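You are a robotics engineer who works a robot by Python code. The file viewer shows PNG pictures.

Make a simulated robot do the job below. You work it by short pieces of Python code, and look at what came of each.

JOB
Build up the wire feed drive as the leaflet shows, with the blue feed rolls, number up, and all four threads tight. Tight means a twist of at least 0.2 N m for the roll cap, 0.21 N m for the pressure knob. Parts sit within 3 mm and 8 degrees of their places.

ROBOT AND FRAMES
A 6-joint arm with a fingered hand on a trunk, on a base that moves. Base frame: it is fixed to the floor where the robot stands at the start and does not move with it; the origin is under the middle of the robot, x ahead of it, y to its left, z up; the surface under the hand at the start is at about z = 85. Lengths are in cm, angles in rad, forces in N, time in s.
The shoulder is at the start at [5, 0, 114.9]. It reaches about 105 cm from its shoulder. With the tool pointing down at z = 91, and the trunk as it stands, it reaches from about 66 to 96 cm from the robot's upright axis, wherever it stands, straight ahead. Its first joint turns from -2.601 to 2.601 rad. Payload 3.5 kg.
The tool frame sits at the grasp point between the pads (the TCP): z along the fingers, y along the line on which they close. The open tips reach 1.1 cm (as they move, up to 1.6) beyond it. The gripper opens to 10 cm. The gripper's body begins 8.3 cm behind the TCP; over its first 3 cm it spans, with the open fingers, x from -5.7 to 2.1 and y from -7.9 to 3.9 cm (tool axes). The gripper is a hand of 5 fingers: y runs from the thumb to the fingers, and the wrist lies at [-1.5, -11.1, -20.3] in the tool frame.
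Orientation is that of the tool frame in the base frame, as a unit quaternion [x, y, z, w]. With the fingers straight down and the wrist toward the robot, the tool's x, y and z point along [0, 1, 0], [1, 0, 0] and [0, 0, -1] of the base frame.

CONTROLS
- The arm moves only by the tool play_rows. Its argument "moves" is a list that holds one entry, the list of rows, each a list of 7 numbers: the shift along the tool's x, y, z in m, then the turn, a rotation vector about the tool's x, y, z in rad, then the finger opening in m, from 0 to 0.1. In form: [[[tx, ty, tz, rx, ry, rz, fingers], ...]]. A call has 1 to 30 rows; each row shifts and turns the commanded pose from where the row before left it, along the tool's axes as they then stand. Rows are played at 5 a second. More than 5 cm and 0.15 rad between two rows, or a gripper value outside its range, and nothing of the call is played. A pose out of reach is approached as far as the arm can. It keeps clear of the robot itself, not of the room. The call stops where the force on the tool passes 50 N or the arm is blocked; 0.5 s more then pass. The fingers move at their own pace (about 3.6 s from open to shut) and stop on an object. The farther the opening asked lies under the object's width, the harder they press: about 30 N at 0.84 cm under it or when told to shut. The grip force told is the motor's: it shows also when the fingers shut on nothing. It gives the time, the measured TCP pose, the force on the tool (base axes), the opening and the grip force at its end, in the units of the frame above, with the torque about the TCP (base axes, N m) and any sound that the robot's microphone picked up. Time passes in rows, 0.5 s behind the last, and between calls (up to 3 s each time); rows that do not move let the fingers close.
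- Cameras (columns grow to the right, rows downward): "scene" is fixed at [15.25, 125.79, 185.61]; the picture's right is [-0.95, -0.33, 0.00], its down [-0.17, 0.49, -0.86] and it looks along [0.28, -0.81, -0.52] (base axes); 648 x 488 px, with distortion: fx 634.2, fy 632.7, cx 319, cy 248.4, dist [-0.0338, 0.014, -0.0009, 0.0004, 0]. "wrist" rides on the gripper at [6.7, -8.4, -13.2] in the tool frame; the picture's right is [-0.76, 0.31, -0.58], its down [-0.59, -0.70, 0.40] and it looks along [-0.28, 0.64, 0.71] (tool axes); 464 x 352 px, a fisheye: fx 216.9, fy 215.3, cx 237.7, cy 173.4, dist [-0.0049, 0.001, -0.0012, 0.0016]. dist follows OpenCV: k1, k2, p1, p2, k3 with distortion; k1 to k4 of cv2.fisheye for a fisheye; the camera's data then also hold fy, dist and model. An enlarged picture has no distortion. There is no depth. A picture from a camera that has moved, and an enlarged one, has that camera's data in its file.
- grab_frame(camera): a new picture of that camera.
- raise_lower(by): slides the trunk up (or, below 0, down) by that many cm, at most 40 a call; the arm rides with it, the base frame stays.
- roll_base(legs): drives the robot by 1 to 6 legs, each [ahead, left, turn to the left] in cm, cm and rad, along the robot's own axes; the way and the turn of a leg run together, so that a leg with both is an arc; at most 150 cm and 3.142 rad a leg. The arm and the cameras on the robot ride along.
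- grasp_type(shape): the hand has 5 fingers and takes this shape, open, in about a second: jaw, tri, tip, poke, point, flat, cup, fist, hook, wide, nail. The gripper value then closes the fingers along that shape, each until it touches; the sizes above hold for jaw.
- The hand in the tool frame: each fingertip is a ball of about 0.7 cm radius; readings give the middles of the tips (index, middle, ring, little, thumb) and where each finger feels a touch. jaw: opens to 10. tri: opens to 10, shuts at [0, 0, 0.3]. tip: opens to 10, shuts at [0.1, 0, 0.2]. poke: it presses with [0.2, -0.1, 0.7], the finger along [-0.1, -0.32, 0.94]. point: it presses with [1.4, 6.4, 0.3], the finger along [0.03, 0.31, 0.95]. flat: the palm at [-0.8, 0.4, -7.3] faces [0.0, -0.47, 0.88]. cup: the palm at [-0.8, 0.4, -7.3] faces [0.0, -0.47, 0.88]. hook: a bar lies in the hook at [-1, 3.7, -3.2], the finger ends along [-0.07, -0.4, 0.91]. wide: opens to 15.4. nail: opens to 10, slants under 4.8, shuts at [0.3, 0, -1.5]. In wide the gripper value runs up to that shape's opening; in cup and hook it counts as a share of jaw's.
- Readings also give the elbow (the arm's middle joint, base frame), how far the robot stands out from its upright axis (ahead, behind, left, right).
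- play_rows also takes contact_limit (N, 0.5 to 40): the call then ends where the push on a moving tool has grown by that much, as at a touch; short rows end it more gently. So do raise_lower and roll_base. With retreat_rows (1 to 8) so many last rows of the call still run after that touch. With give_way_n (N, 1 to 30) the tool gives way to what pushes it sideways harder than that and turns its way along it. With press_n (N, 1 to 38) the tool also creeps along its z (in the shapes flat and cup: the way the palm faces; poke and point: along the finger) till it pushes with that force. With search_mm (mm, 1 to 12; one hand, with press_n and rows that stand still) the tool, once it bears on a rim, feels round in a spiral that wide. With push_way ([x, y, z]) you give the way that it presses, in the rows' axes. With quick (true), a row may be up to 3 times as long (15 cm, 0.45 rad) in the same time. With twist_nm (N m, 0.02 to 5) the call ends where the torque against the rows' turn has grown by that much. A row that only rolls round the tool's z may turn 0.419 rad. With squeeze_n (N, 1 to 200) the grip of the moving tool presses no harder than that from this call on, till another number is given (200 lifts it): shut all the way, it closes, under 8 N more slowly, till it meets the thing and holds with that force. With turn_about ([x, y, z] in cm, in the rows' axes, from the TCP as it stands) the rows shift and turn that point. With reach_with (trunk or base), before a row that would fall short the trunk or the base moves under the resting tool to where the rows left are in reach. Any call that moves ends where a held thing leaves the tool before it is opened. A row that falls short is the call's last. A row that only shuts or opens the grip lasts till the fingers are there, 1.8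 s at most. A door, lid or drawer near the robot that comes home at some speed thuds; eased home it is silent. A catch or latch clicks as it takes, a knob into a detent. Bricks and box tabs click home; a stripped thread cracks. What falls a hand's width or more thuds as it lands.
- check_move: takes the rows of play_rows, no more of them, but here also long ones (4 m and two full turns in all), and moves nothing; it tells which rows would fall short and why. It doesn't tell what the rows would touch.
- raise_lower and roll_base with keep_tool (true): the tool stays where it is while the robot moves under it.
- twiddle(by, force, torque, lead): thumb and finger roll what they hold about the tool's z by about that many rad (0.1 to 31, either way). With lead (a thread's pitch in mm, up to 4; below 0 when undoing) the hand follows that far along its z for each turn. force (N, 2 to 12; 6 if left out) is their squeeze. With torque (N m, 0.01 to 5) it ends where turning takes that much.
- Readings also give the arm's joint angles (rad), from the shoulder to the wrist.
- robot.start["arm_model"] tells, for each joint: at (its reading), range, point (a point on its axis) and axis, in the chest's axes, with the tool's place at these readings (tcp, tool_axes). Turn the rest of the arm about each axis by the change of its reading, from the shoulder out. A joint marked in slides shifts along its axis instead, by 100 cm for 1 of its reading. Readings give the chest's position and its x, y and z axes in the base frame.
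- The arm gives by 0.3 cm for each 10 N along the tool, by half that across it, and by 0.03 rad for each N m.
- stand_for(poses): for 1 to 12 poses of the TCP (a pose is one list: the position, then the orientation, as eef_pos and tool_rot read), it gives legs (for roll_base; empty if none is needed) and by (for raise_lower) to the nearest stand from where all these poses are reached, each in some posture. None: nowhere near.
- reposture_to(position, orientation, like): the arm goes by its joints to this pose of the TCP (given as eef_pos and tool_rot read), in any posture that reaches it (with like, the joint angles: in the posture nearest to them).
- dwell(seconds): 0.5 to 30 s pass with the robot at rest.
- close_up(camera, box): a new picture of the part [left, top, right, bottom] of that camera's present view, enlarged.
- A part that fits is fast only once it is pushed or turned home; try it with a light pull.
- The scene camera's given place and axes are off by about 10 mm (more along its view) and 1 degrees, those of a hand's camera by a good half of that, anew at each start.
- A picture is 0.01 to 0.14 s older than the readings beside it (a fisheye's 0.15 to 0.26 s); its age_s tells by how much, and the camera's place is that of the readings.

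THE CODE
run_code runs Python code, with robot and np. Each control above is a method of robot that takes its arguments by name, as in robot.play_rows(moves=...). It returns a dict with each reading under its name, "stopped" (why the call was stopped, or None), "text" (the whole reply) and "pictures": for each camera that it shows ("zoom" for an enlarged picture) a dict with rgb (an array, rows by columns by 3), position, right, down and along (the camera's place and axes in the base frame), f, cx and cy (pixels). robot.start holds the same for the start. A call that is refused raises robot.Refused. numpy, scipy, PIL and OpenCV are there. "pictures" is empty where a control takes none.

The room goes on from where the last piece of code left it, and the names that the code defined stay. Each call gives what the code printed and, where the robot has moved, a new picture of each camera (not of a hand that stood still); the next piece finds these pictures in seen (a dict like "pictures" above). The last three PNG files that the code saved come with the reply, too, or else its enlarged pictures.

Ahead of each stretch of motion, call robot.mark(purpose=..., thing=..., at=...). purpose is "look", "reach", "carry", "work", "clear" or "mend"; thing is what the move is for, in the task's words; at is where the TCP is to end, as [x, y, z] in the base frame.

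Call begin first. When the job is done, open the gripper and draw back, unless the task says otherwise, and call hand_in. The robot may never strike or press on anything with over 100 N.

Request:
begin()

```text
The code runs in /workdir/runs/start0.
time_s: 0.0
eef_pos: [44.54, -44.97, 121.2]
tool_rot: [0.708, 0.707, 0.0, 0.0]
wrist_force: [-0.8, 0.6, 0.1]
wrist_torque: [0.02, -0.04, 0.0]
grip_width: 10.0
grip_force: 0.1
shape: jaw
fingertips: [[0.66, 5.49, -0.08], [-1.08, 5.71, 0.42], [-2.78, 5.63, 0.03], [-4.35, 5.31, -2.09], [-0.02, -5.75, 0.28]]
joint angles: [1.021, 2.026, 0.0, 0.126, 0.541, -1.641, -0.876]
elbow: [28.7, -38.67, 137.26]
trunk travel left (down, up): [-64.4, 6.6]
robot x, y, heading: [0.08, 0.05, -0.001]
stands out: [51.6, 31.0, 31.0, 51.7]
chest position: [0.03, -0.02, 114.91]
chest axes: [[1.0, 0.0, -0.0002], [0.0, 1.0, 0.0004], [0.0002, -0.0004, 1.0]]
at 0 s; pictures: scene, wrist
```

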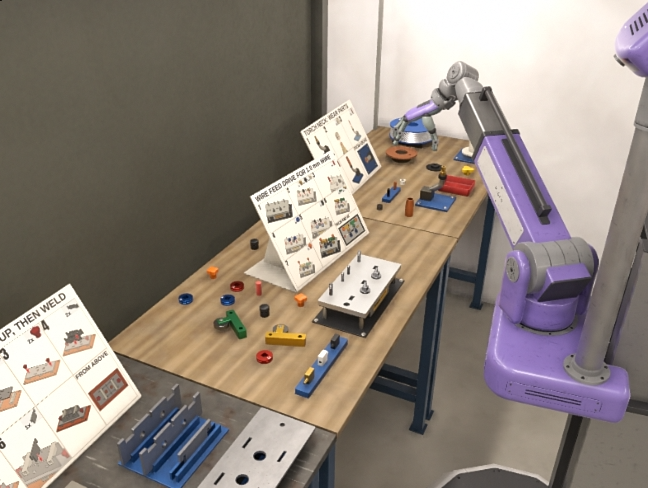

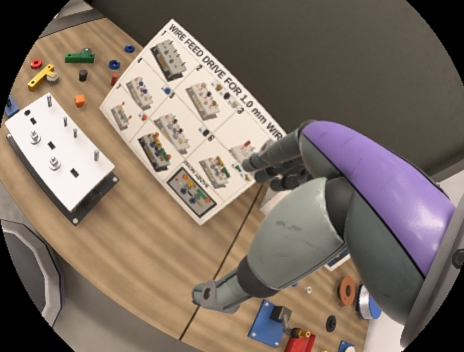

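```python
import numpy as np, cv2
from PIL import Image
print({k:v for k,v in robot.start.items() if k not in('pictures','text')})
for c,p in robot.start['pictures'].items():
    print(c,{k:v for k,v in p.items() if k!='rgb'})
r=robot.close_up(camera='scene',box=[240,145,380,295])
print(r['text']); print({k:v for k,v in r['pictures']['zoom'].items() if k!='rgb'}, r['pictures']['zoom']['rgb'].shape)
r=robot.close_up(camera='wrist',box=[90,10,300,230])
```

```text
{'stopped': None, 'time_s': 0.0, 'eef_pos': [44.54, -44.97, 121.2], 'tool_rot': [0.708, 0.707, 0.0, 0.0], 'wrist_force': [-0.8, 0.6, 0.1], 'wrist_torque': [0.02, -0.04, 0.0], 'grip_width': 10.0, 'grip_force': 0.1, 'shape': 'jaw', 'fingertips': [[0.66, 5.49, -0.08], [-1.08, 5.71, 0.42], [-2.78, 5.63, 0.03], [-4.35, 5.31, -2.09], [-0.02, -5.75, 0.28]], 'joint angles': [1.021, 2.026, 0.0, 0.126, 0.541, -1.641, -0.876], 'elbow': [28.7, -38.67, 137.26], 'trunk travel left (down, up)': [-64.4, 6.6], 'robot x, y, heading': [0.08, 0.05, -0.001], 'stands out': [51.6, 31.0, 31.0, 51.7], 'chest position': [0.03, -0.02, 114.91], 'chest axes': [[1.0, 0.0, -0.0002], [0.0, 1.0, 0.0004], [0.0002, -0.0004, 1.0]], 'arm_model': {'at': [1.02172, 2.0258, 0.0, 0.12566, 0.54035, -1.63974, -0.87581], 'range': [[-2.56563, 2.56563], [0.66323, 2.40855], [0.0, 0.0], [0.0, 0.33161], [-2.86234, 2.86234], [-2.00713, 2.00713], [-3.00197, 3.00197]], 'point': [[4.98, 0.04, -12.97], [4.98, 0.05, 0.03], [21.86, -27.53, 15.87], [28.69, -38.69, 22.28], [28.69, -38.69, 22.28], [33.37, -46.35, 26.67], [37.29, -46.36, 21.48]], 'axis': [[0.0002, -0.0004, -1.0], [-0.853, -0.5219, 0.0001], [0.0, 0.0, 0.0], [0.4687, -0.7661, 0.4398], [0.4687, -0.7661, 0.4398], [-0.6134, -0.6406, -0.462], [0.6018, -0.0004, -0.7986]], 'slides': [False, False, False, True, False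, False, False], 'tcp': [44.5, -44.86, 6.38], 'tool_axes': [[0.0, 1.0, -0.0004], [1.0, 0.0, 0.0], [0.0, -0.0004, -1.0]]}}
scene {'position': array([ 15.25, 125.79, 185.61]), 'right': array([-0.9453, -0.3262,  0.    ]), 'down': array([-0.1681,  0.4871, -0.857 ]), 'along': array([ 0.2795, -0.8101, -0.5153]), 'f': 634.2, 'cx': 319.0, 'cy': 248.4, 'fy': 632.7, 'dist': array([-0.0338,  0.014 , -0.0009,  0.0004,  0.    ]), 'model': 'radial', 'age_s': 0.028}
wrist {'position': array([ 36.15, -38.41, 134.45]), 'right': array([ 0.3071, -0.759 ,  0.574 ]), 'down': array([-0.7033, -0.5873, -0.4003]), 'along': array([ 0.6411, -0.2808, -0.7143]), 'f': 216.9, 'cx': 237.7, 'cy': 173.4, 'fy': 215.3, 'dist': array([-0.0049,  0.001 , -0.0012,  0.0016]), 'model': 'fisheye', 'age_s': 0.235}
3.24 times; it has an f, cx and cy of its own
{'position': array([ 15.25, 125.79, 185.61]), 'right': array([-0.9453, -0.3262,  0.    ]), 'down': array([-0.1681,  0.4871, -0.857 ]), 'along': array([ 0.2795, -0.8101, -0.5153]), 'f': 2054.1, 'cx': 353.1, 'cy': 336.0, 'age_s': 0.028} (488, 648, 3)
at 0 s; pictures: 002_zoom.png, 003_zoom.png
```

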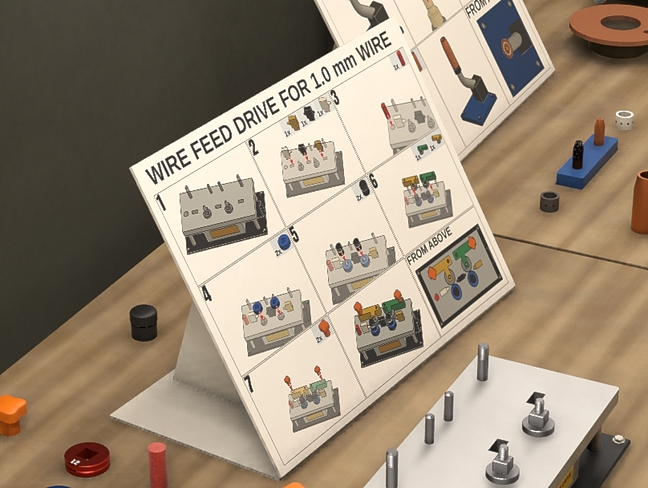

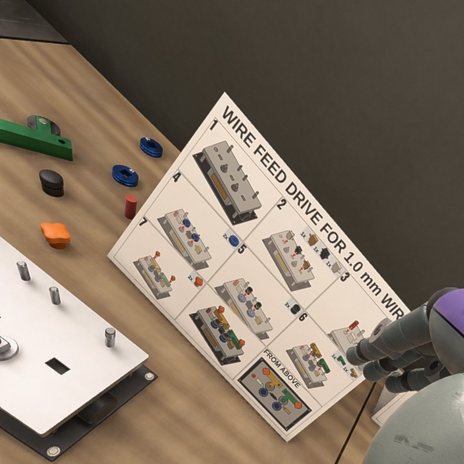

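```python
def zoom(cam,box):
    return robot.close_up(camera=cam,box=[int(round(b)) for b in box])['pictures']['zoom']
def save(name,img,scale=1):
    im=Image.fromarray(np.asarray(img).astype(np.uint8))
    if scale!=1: im=im.resize((int(im.width*scale),int(im.height*scale)),Image.LANCZOS)
    im.save(name)
a=zoom('scene',[290,155,350,205]);b=zoom('scene',[305,190,370,240]);c=zoom('scene',[312,210,372,260])
save('a.png',a['rgb'],1.5);save('b.png',b['rgb'],1.5);save('c.png',c['rgb'],1.5)
```

```text
at 0 s; pictures: a.png, b.png, c.png
```

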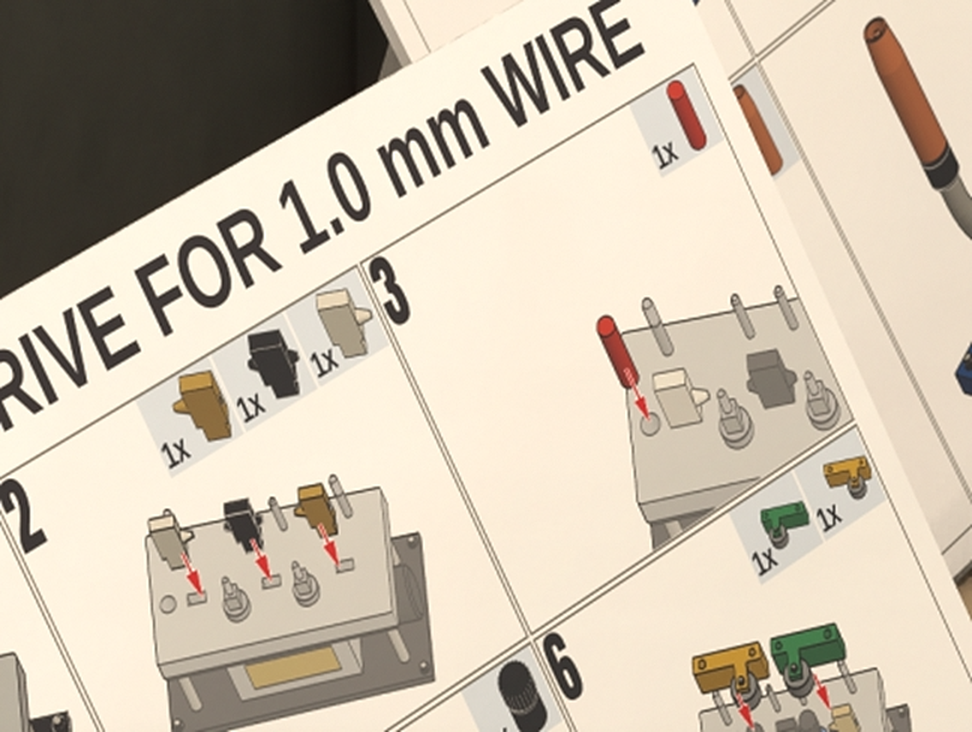

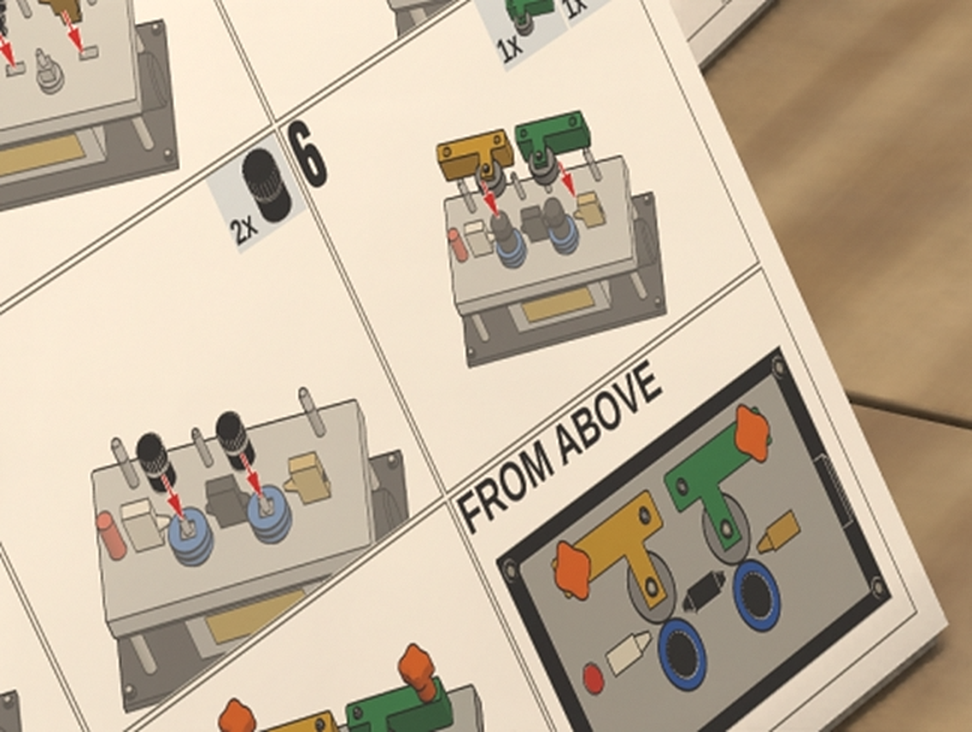

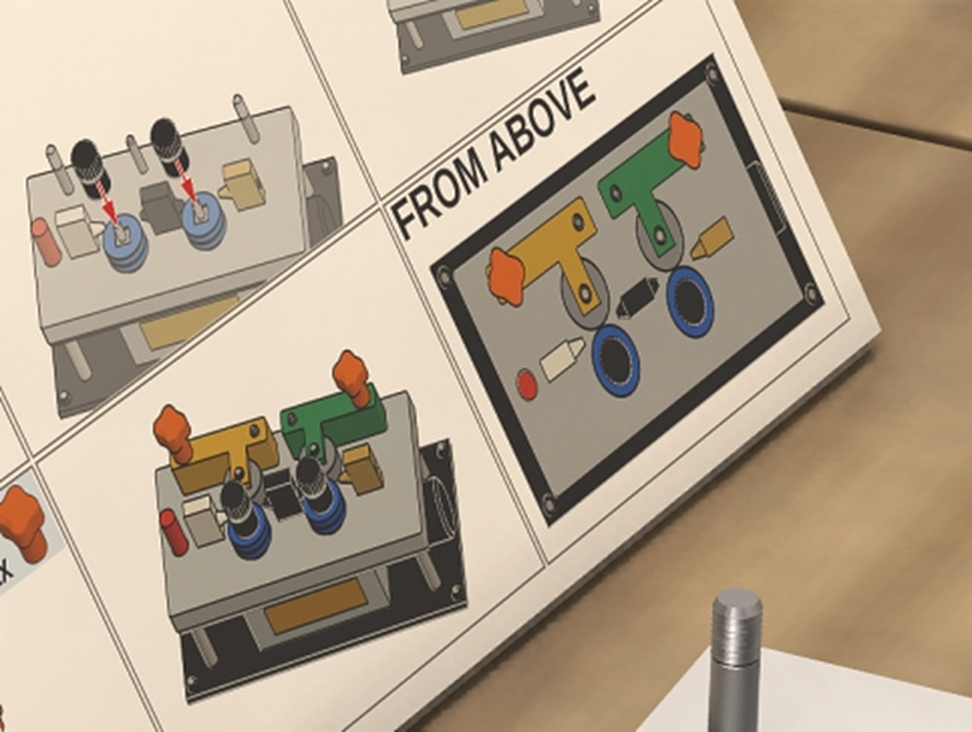

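```python
a=zoom('scene',[255,185,320,235]);b=zoom('scene',[270,225,335,285]);c=zoom('scene',[165,230,415,410])
save('a.png',a['rgb'],1.5);save('b.png',b['rgb'],1.5);save('c.png',c['rgb'],2)
```

```text
at 0 s; pictures: a.png, b.png, c.png
```

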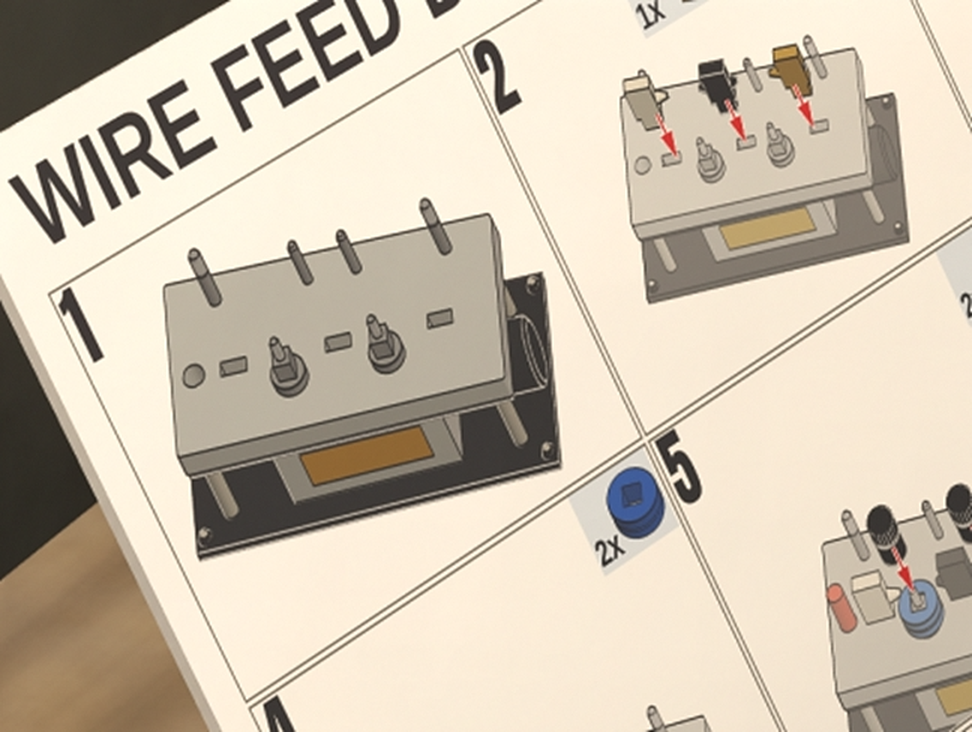

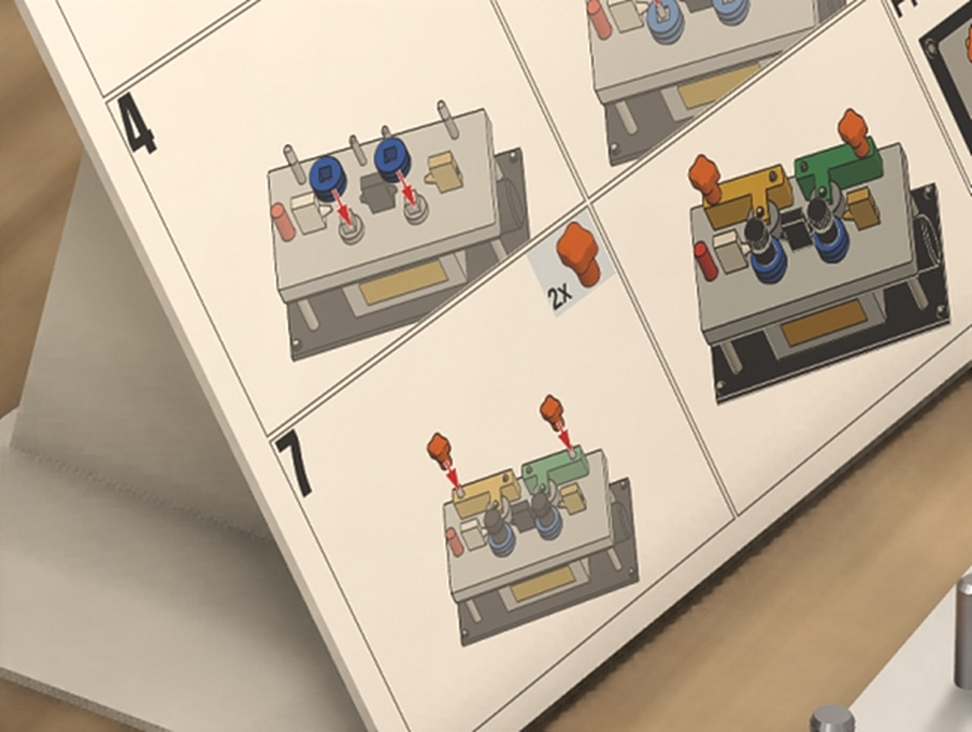

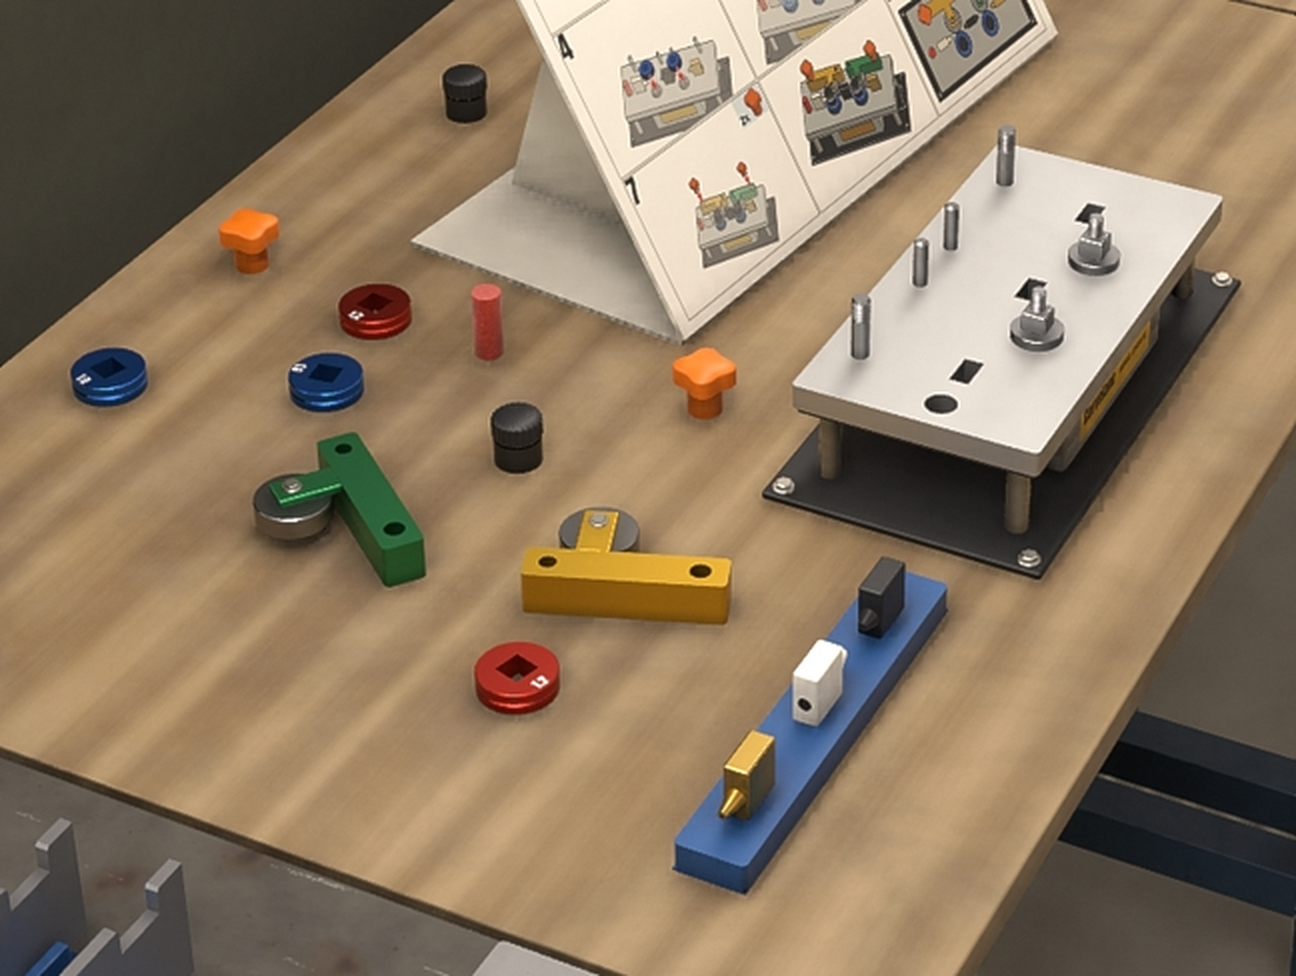

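```python
from scipy.spatial.transform import Rotation as Rot
np.set_printoptions(precision=3,suppress=True,linewidth=150)
def axes(p):
    M=np.array([p['right'],p['down'],p['along']],float).T
    U,S,Vt=np.linalg.svd(M); return U@Vt
def ray_c(p,u,v):
    fx=p['f'];fy=p.get('fy',fx)
    K=np.array([[fx,0,p['cx']],[0,fy,p['cy']],[0,0,1.]])
    pt=np.array([[[u,v]]],float)
    if p.get('model')=='fisheye':
        x=(u-p['cx'])/fx;y=(v-p['cy'])/fy; td=np.hypot(x,y); t=td;k=p['dist']
        for _ in range(10): t=td/(1+k[0]*t**2+k[1]*t**4+k[2]*t**6+k[3]*t**8)
        d=np.array([np.sin(t)*x/td,np.sin(t)*y/td,np.cos(t)])
    elif p.get('model')=='radial':
        x,y=cv2.undistortPoints(pt,K,np.array(p['dist']))[0,0]; d=np.array([x,y,1])
    else: d=np.array([(u-p['cx'])/fx,(v-p['cy'])/fy,1])
    return d/np.linalg.norm(d)
def ray(p,u,v): return np.array(p['position'],float),axes(p)@ray_c(p,u,v)
def onz(p,u,v,z):
    o,d=ray(p,u,v); return o+d*(z-o[2])/d[2]
def proj(p,X):
    X=np.asarray(X,float); c=(X-np.array(p['position']))@axes(p)
    c=np.atleast_2d(c); fx=p['f'];fy=p.get('fy',fx)
    if p.get('model')=='fisheye':
        r=np.hypot(c[:,0],c[:,1]);t=np.arctan2(r,c[:,2]);k=p['dist'];td=t*(1+k[0]*t**2+k[1]*t**4+k[2]*t**6+k[3]*t**8)
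        x=td*c[:,0]/r;y=td*c[:,1]/r
    else:
        x=c[:,0]/c[:,2];y=c[:,1]/c[:,2]
        if p.get('model')=='radial':
            k=p['dist'];r2=x*x+y*y;s=1+k[0]*r2+k[1]*r2**2+k[4]*r2**3
            x,y=x*s+2*k[2]*x*y+k[3]*(r2+2*x*x), y*s+k[2]*(r2+2*y*y)+2*k[3]*x*y
    o=np.stack([fx*x+p['cx'],fy*y+p['cy']],1)
    return o[0] if X.ndim==1 else o
def tri(rays):
    A=np.zeros((3,3));b=np.zeros(3)
    for o,d in rays:
        M=np.eye(3)-np.outer(d,d);A+=M;b+=M@o
    X=np.linalg.solve(A,b)
    return X,[np.linalg.norm(np.cross(X-o,d)) for o,d in rays]
S0=c
for n,(u,v,z) in dict(cap1=(465,75,88),cap2=(517,417,88),knob1=(249,222,88),knob2=(704,364,88),blue1=(109,368,86),blue2=(326,373,86),red1=(375,303,86),red2=(517,668,86),pin=(486,292,89),pinb=(488,352,85),g1=(343,449,87),g2=(393,528,87),y1=(547,562,87),y2=(700,571,87),brass=(750,750,89),white=(818,660,89),black=(882,575,89),b1=(763,495,85),b2=(1040,576,85),b3=(1241,284,85),p1=(793,384,91),p2=(1040,455,91),p3=(1224,197,91),p4=(1000,144,91),leaf1=(683,340,85),leaf2=(1057,35,85),leaf3=(412,242,85),edge1=(980,974,85),edge2=(1294,436,85)).items():
    print(n,onz(c,u/2,v/2,z))
a=zoom('scene',[310,245,410,340]);b=zoom('scene',[285,330,355,400]);d=zoom('wrist',[0,85,130,230])
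Zplate0,Zrack0,Wplate0=a,b,d
save('a.png',a['rgb'],2);save('b.png',b['rgb'],2);save('c.png',d['rgb'],2)
```

```text
cap1 [ 88.317 -25.547  88.   ]
cap2 [71.966  4.747 88.   ]
knob1 [92.99  -7.038 88.   ]
knob2 [64.701 -2.604 88.   ]
blue1 [95.009  5.256 86.   ]
blue2 [84.08   1.959 86.   ]
red1 [84.452 -4.758 86.   ]
red2 [65.423 20.194 86.   ]
pin [77.297 -3.659 89.   ]
pinb [77.471 -3.831 85.   ]
g1 [79.699  8.82  87.   ]
g2 [74.637 13.77  87.   ]
y1 [66.597 13.743 87.   ]
y2 [59.472 11.999 87.   ]
brass [52.248 25.039 89.   ]
white [51.369 18.471 89.   ]
black [50.488 11.826 89.   ]
b1 [59.491  3.058 85.   ]
b2 [44.708  4.689 85.   ]
b3 [ 40.994 -23.26   85.   ]
p1 [58.437  1.503 91.   ]
p2 [45.376  3.126 91.   ]
p3 [ 42.138 -22.299  91.   ]
p4 [ 55.042 -23.616  91.   ]
leaf1 [68.057 -8.256 85.   ]
leaf2 [ 57.798 -46.714  85.   ]
leaf3 [ 85.796 -12.246  85.   ]
edge1 [40.14  30.593 85.   ]
edge2 [ 35.407 -10.457  85.   ]
at 0 s; pictures: a.png, b.png, c.png
```

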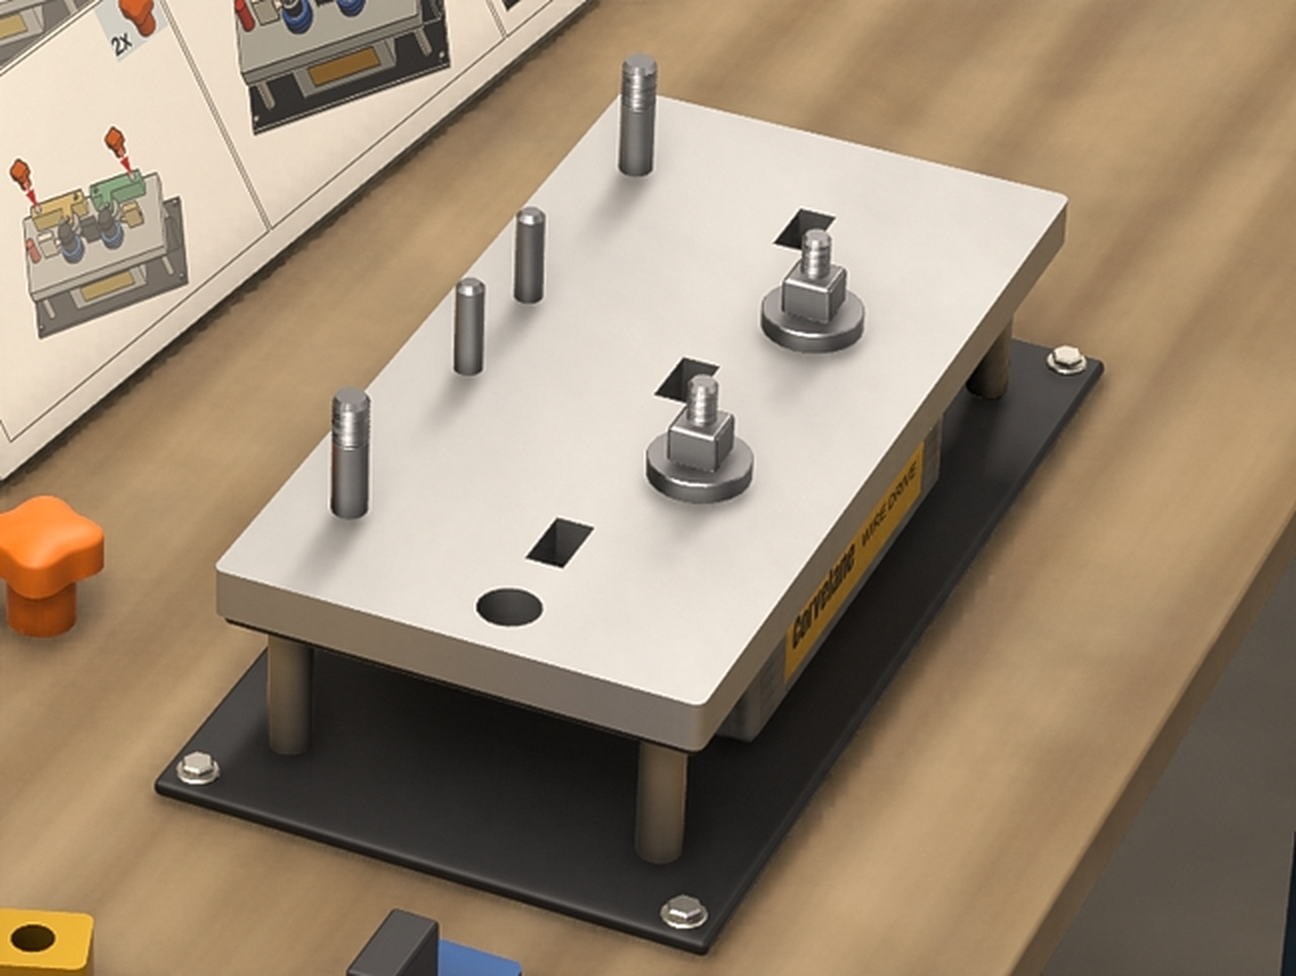

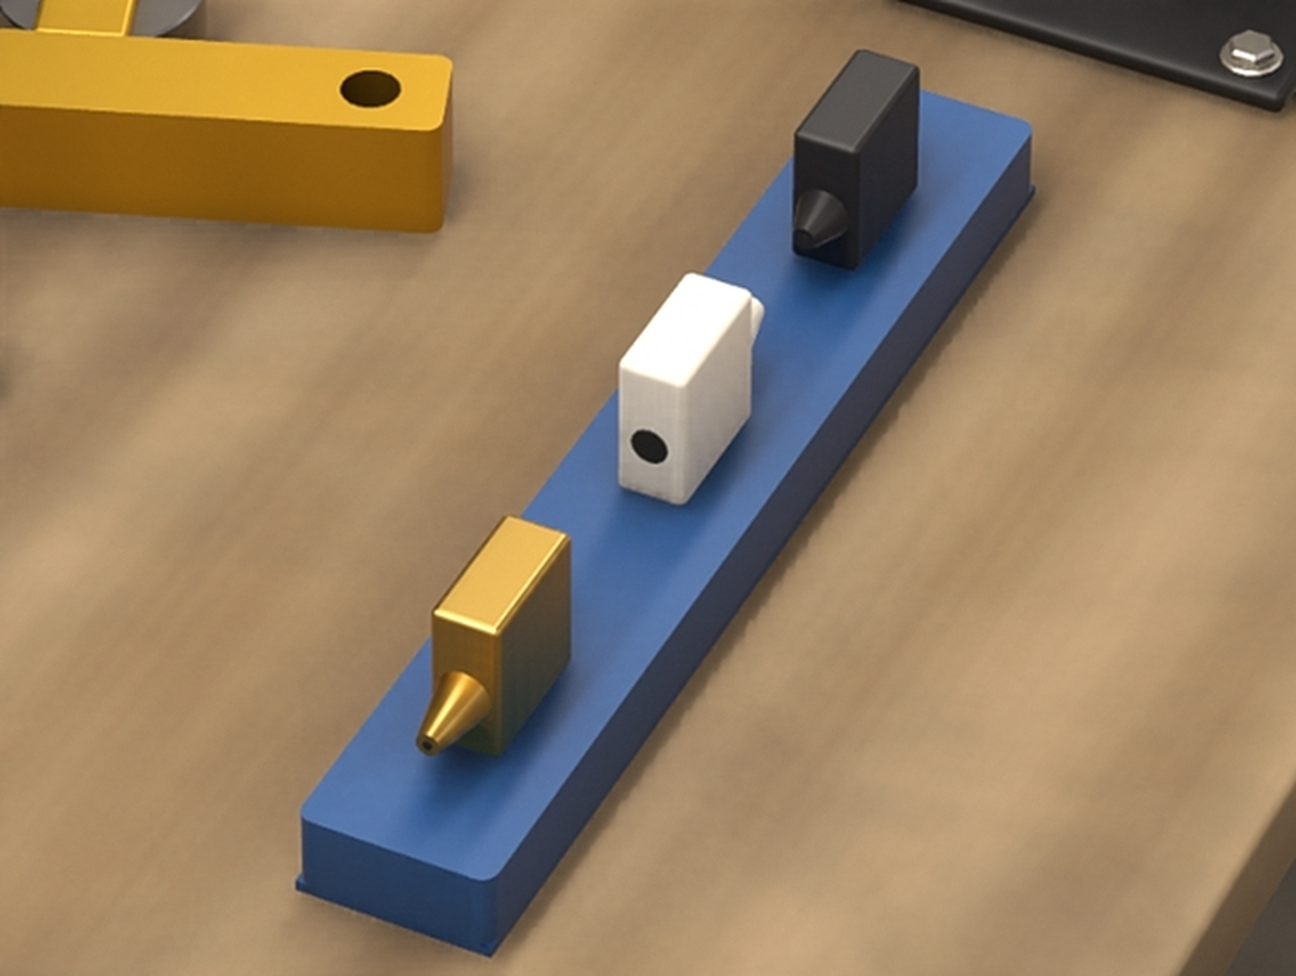

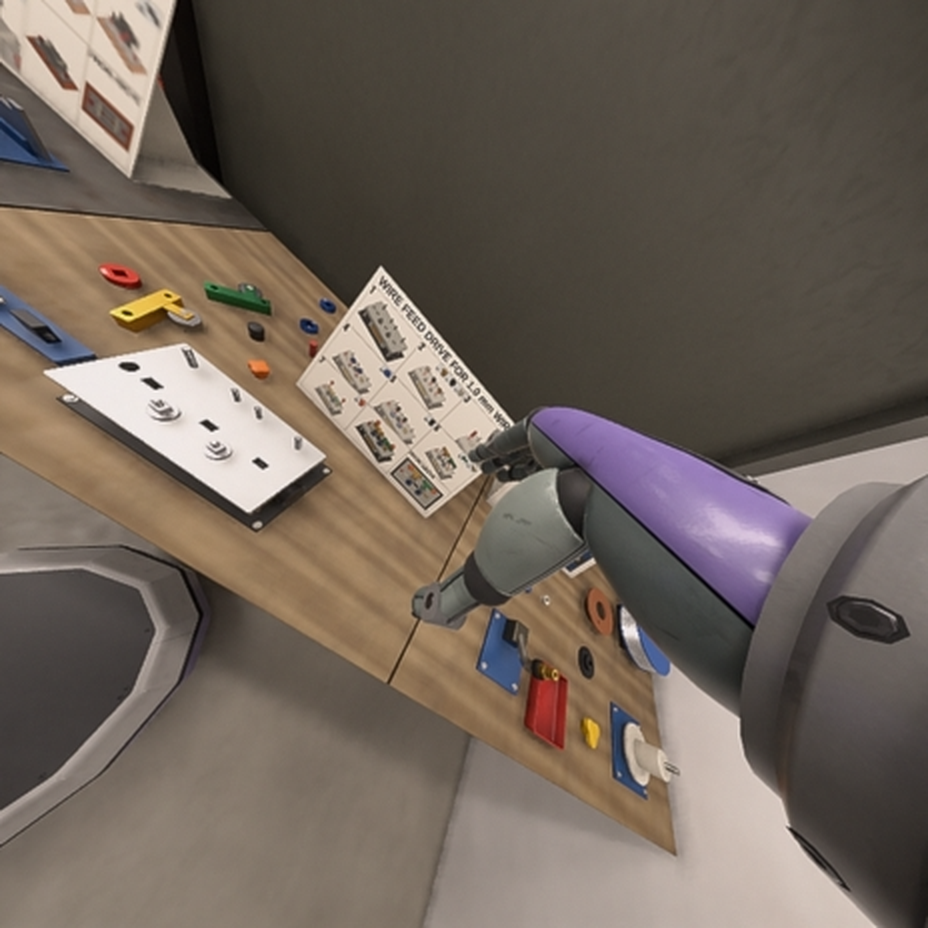

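```python
a=zoom('scene',[170,260,270,320]);b=zoom('scene',[205,285,315,370]);d=zoom('scene',[235,140,385,300])
Zp1,Zp2,Zleaf=a,b,d
save('a.png',a['rgb'],2);save('b.png',b['rgb'],2);save('c.png',d['rgb'],2)
```

```text
at 0 s; pictures: a.png, b.png, c.png
```

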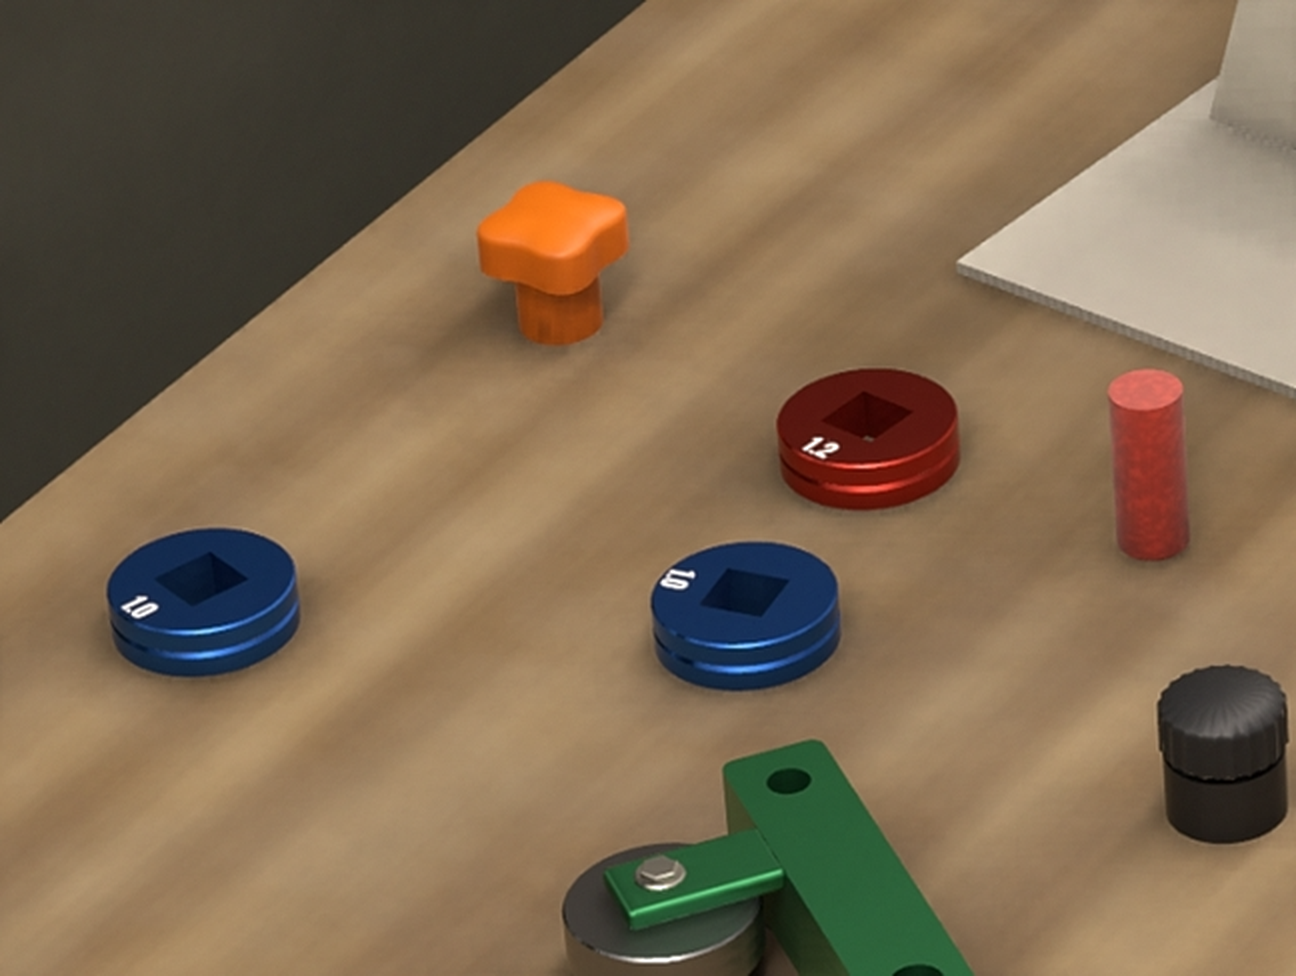

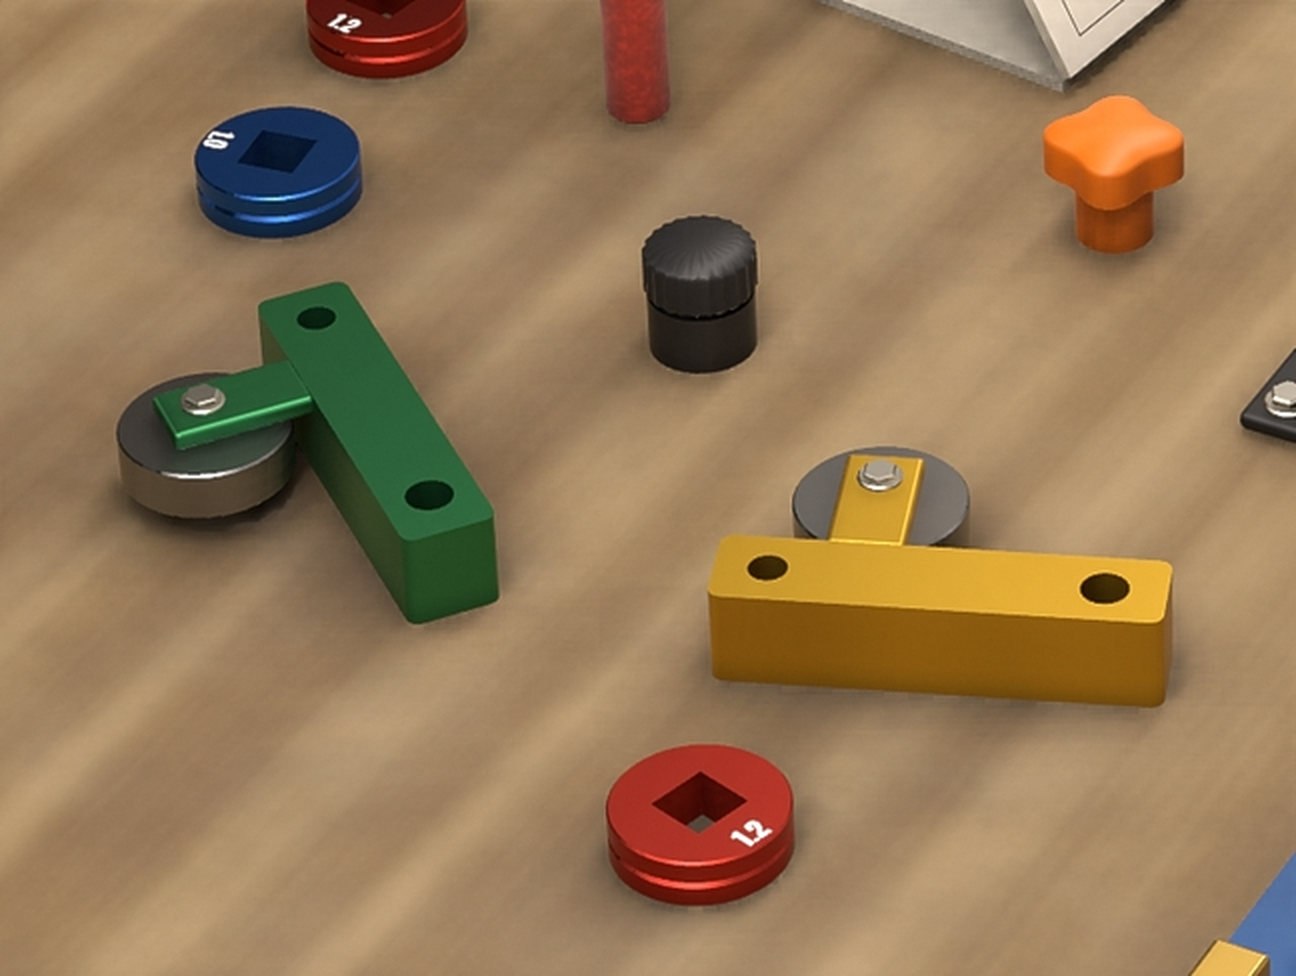

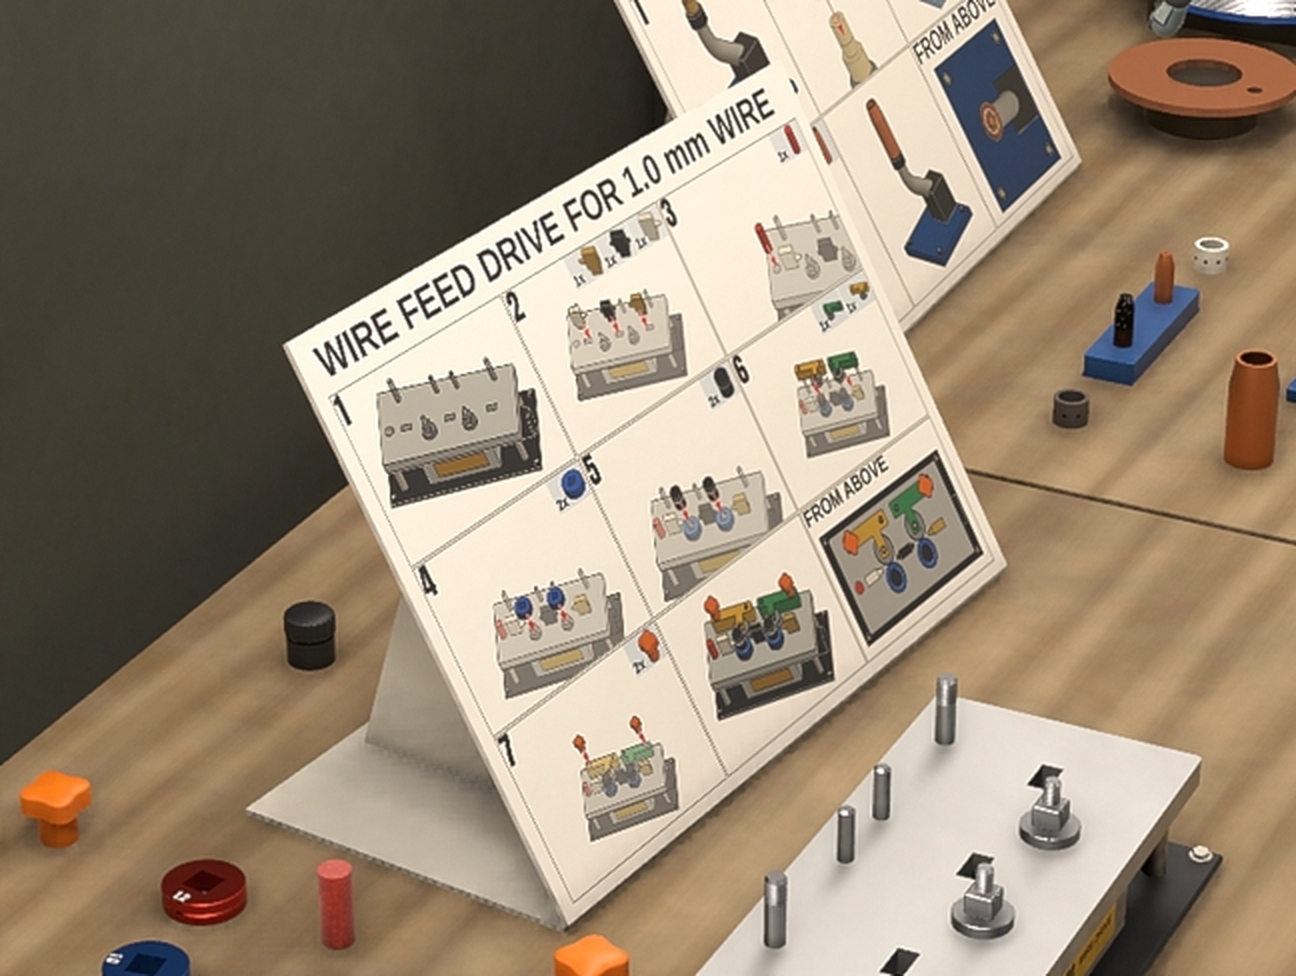

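```python
W0leaf=zoom('wrist',[90,10,300,230]);W0plate=zoom('wrist',[20,95,120,220]);d=zoom('scene',[370,40,520,170])
Zhand0=d
print({k:v for k,v in W0plate.items() if k!='rgb'})
save('a.png',W0leaf['rgb'],2);save('b.png',W0plate['rgb'],2);save('c.png',d['rgb'],2)
```

```text
{'position': array([ 36.15, -38.41, 134.45]), 'right': array([ 0.307, -0.759,  0.574]), 'down': array([-0.703, -0.587, -0.4  ]), 'along': array([ 0.641, -0.281, -0.714]), 'f': 415.3, 'cx': 715.2, 'cy': 288.7, 'age_s': 0.235}
at 0 s; pictures: a.png, b.png, c.png
```

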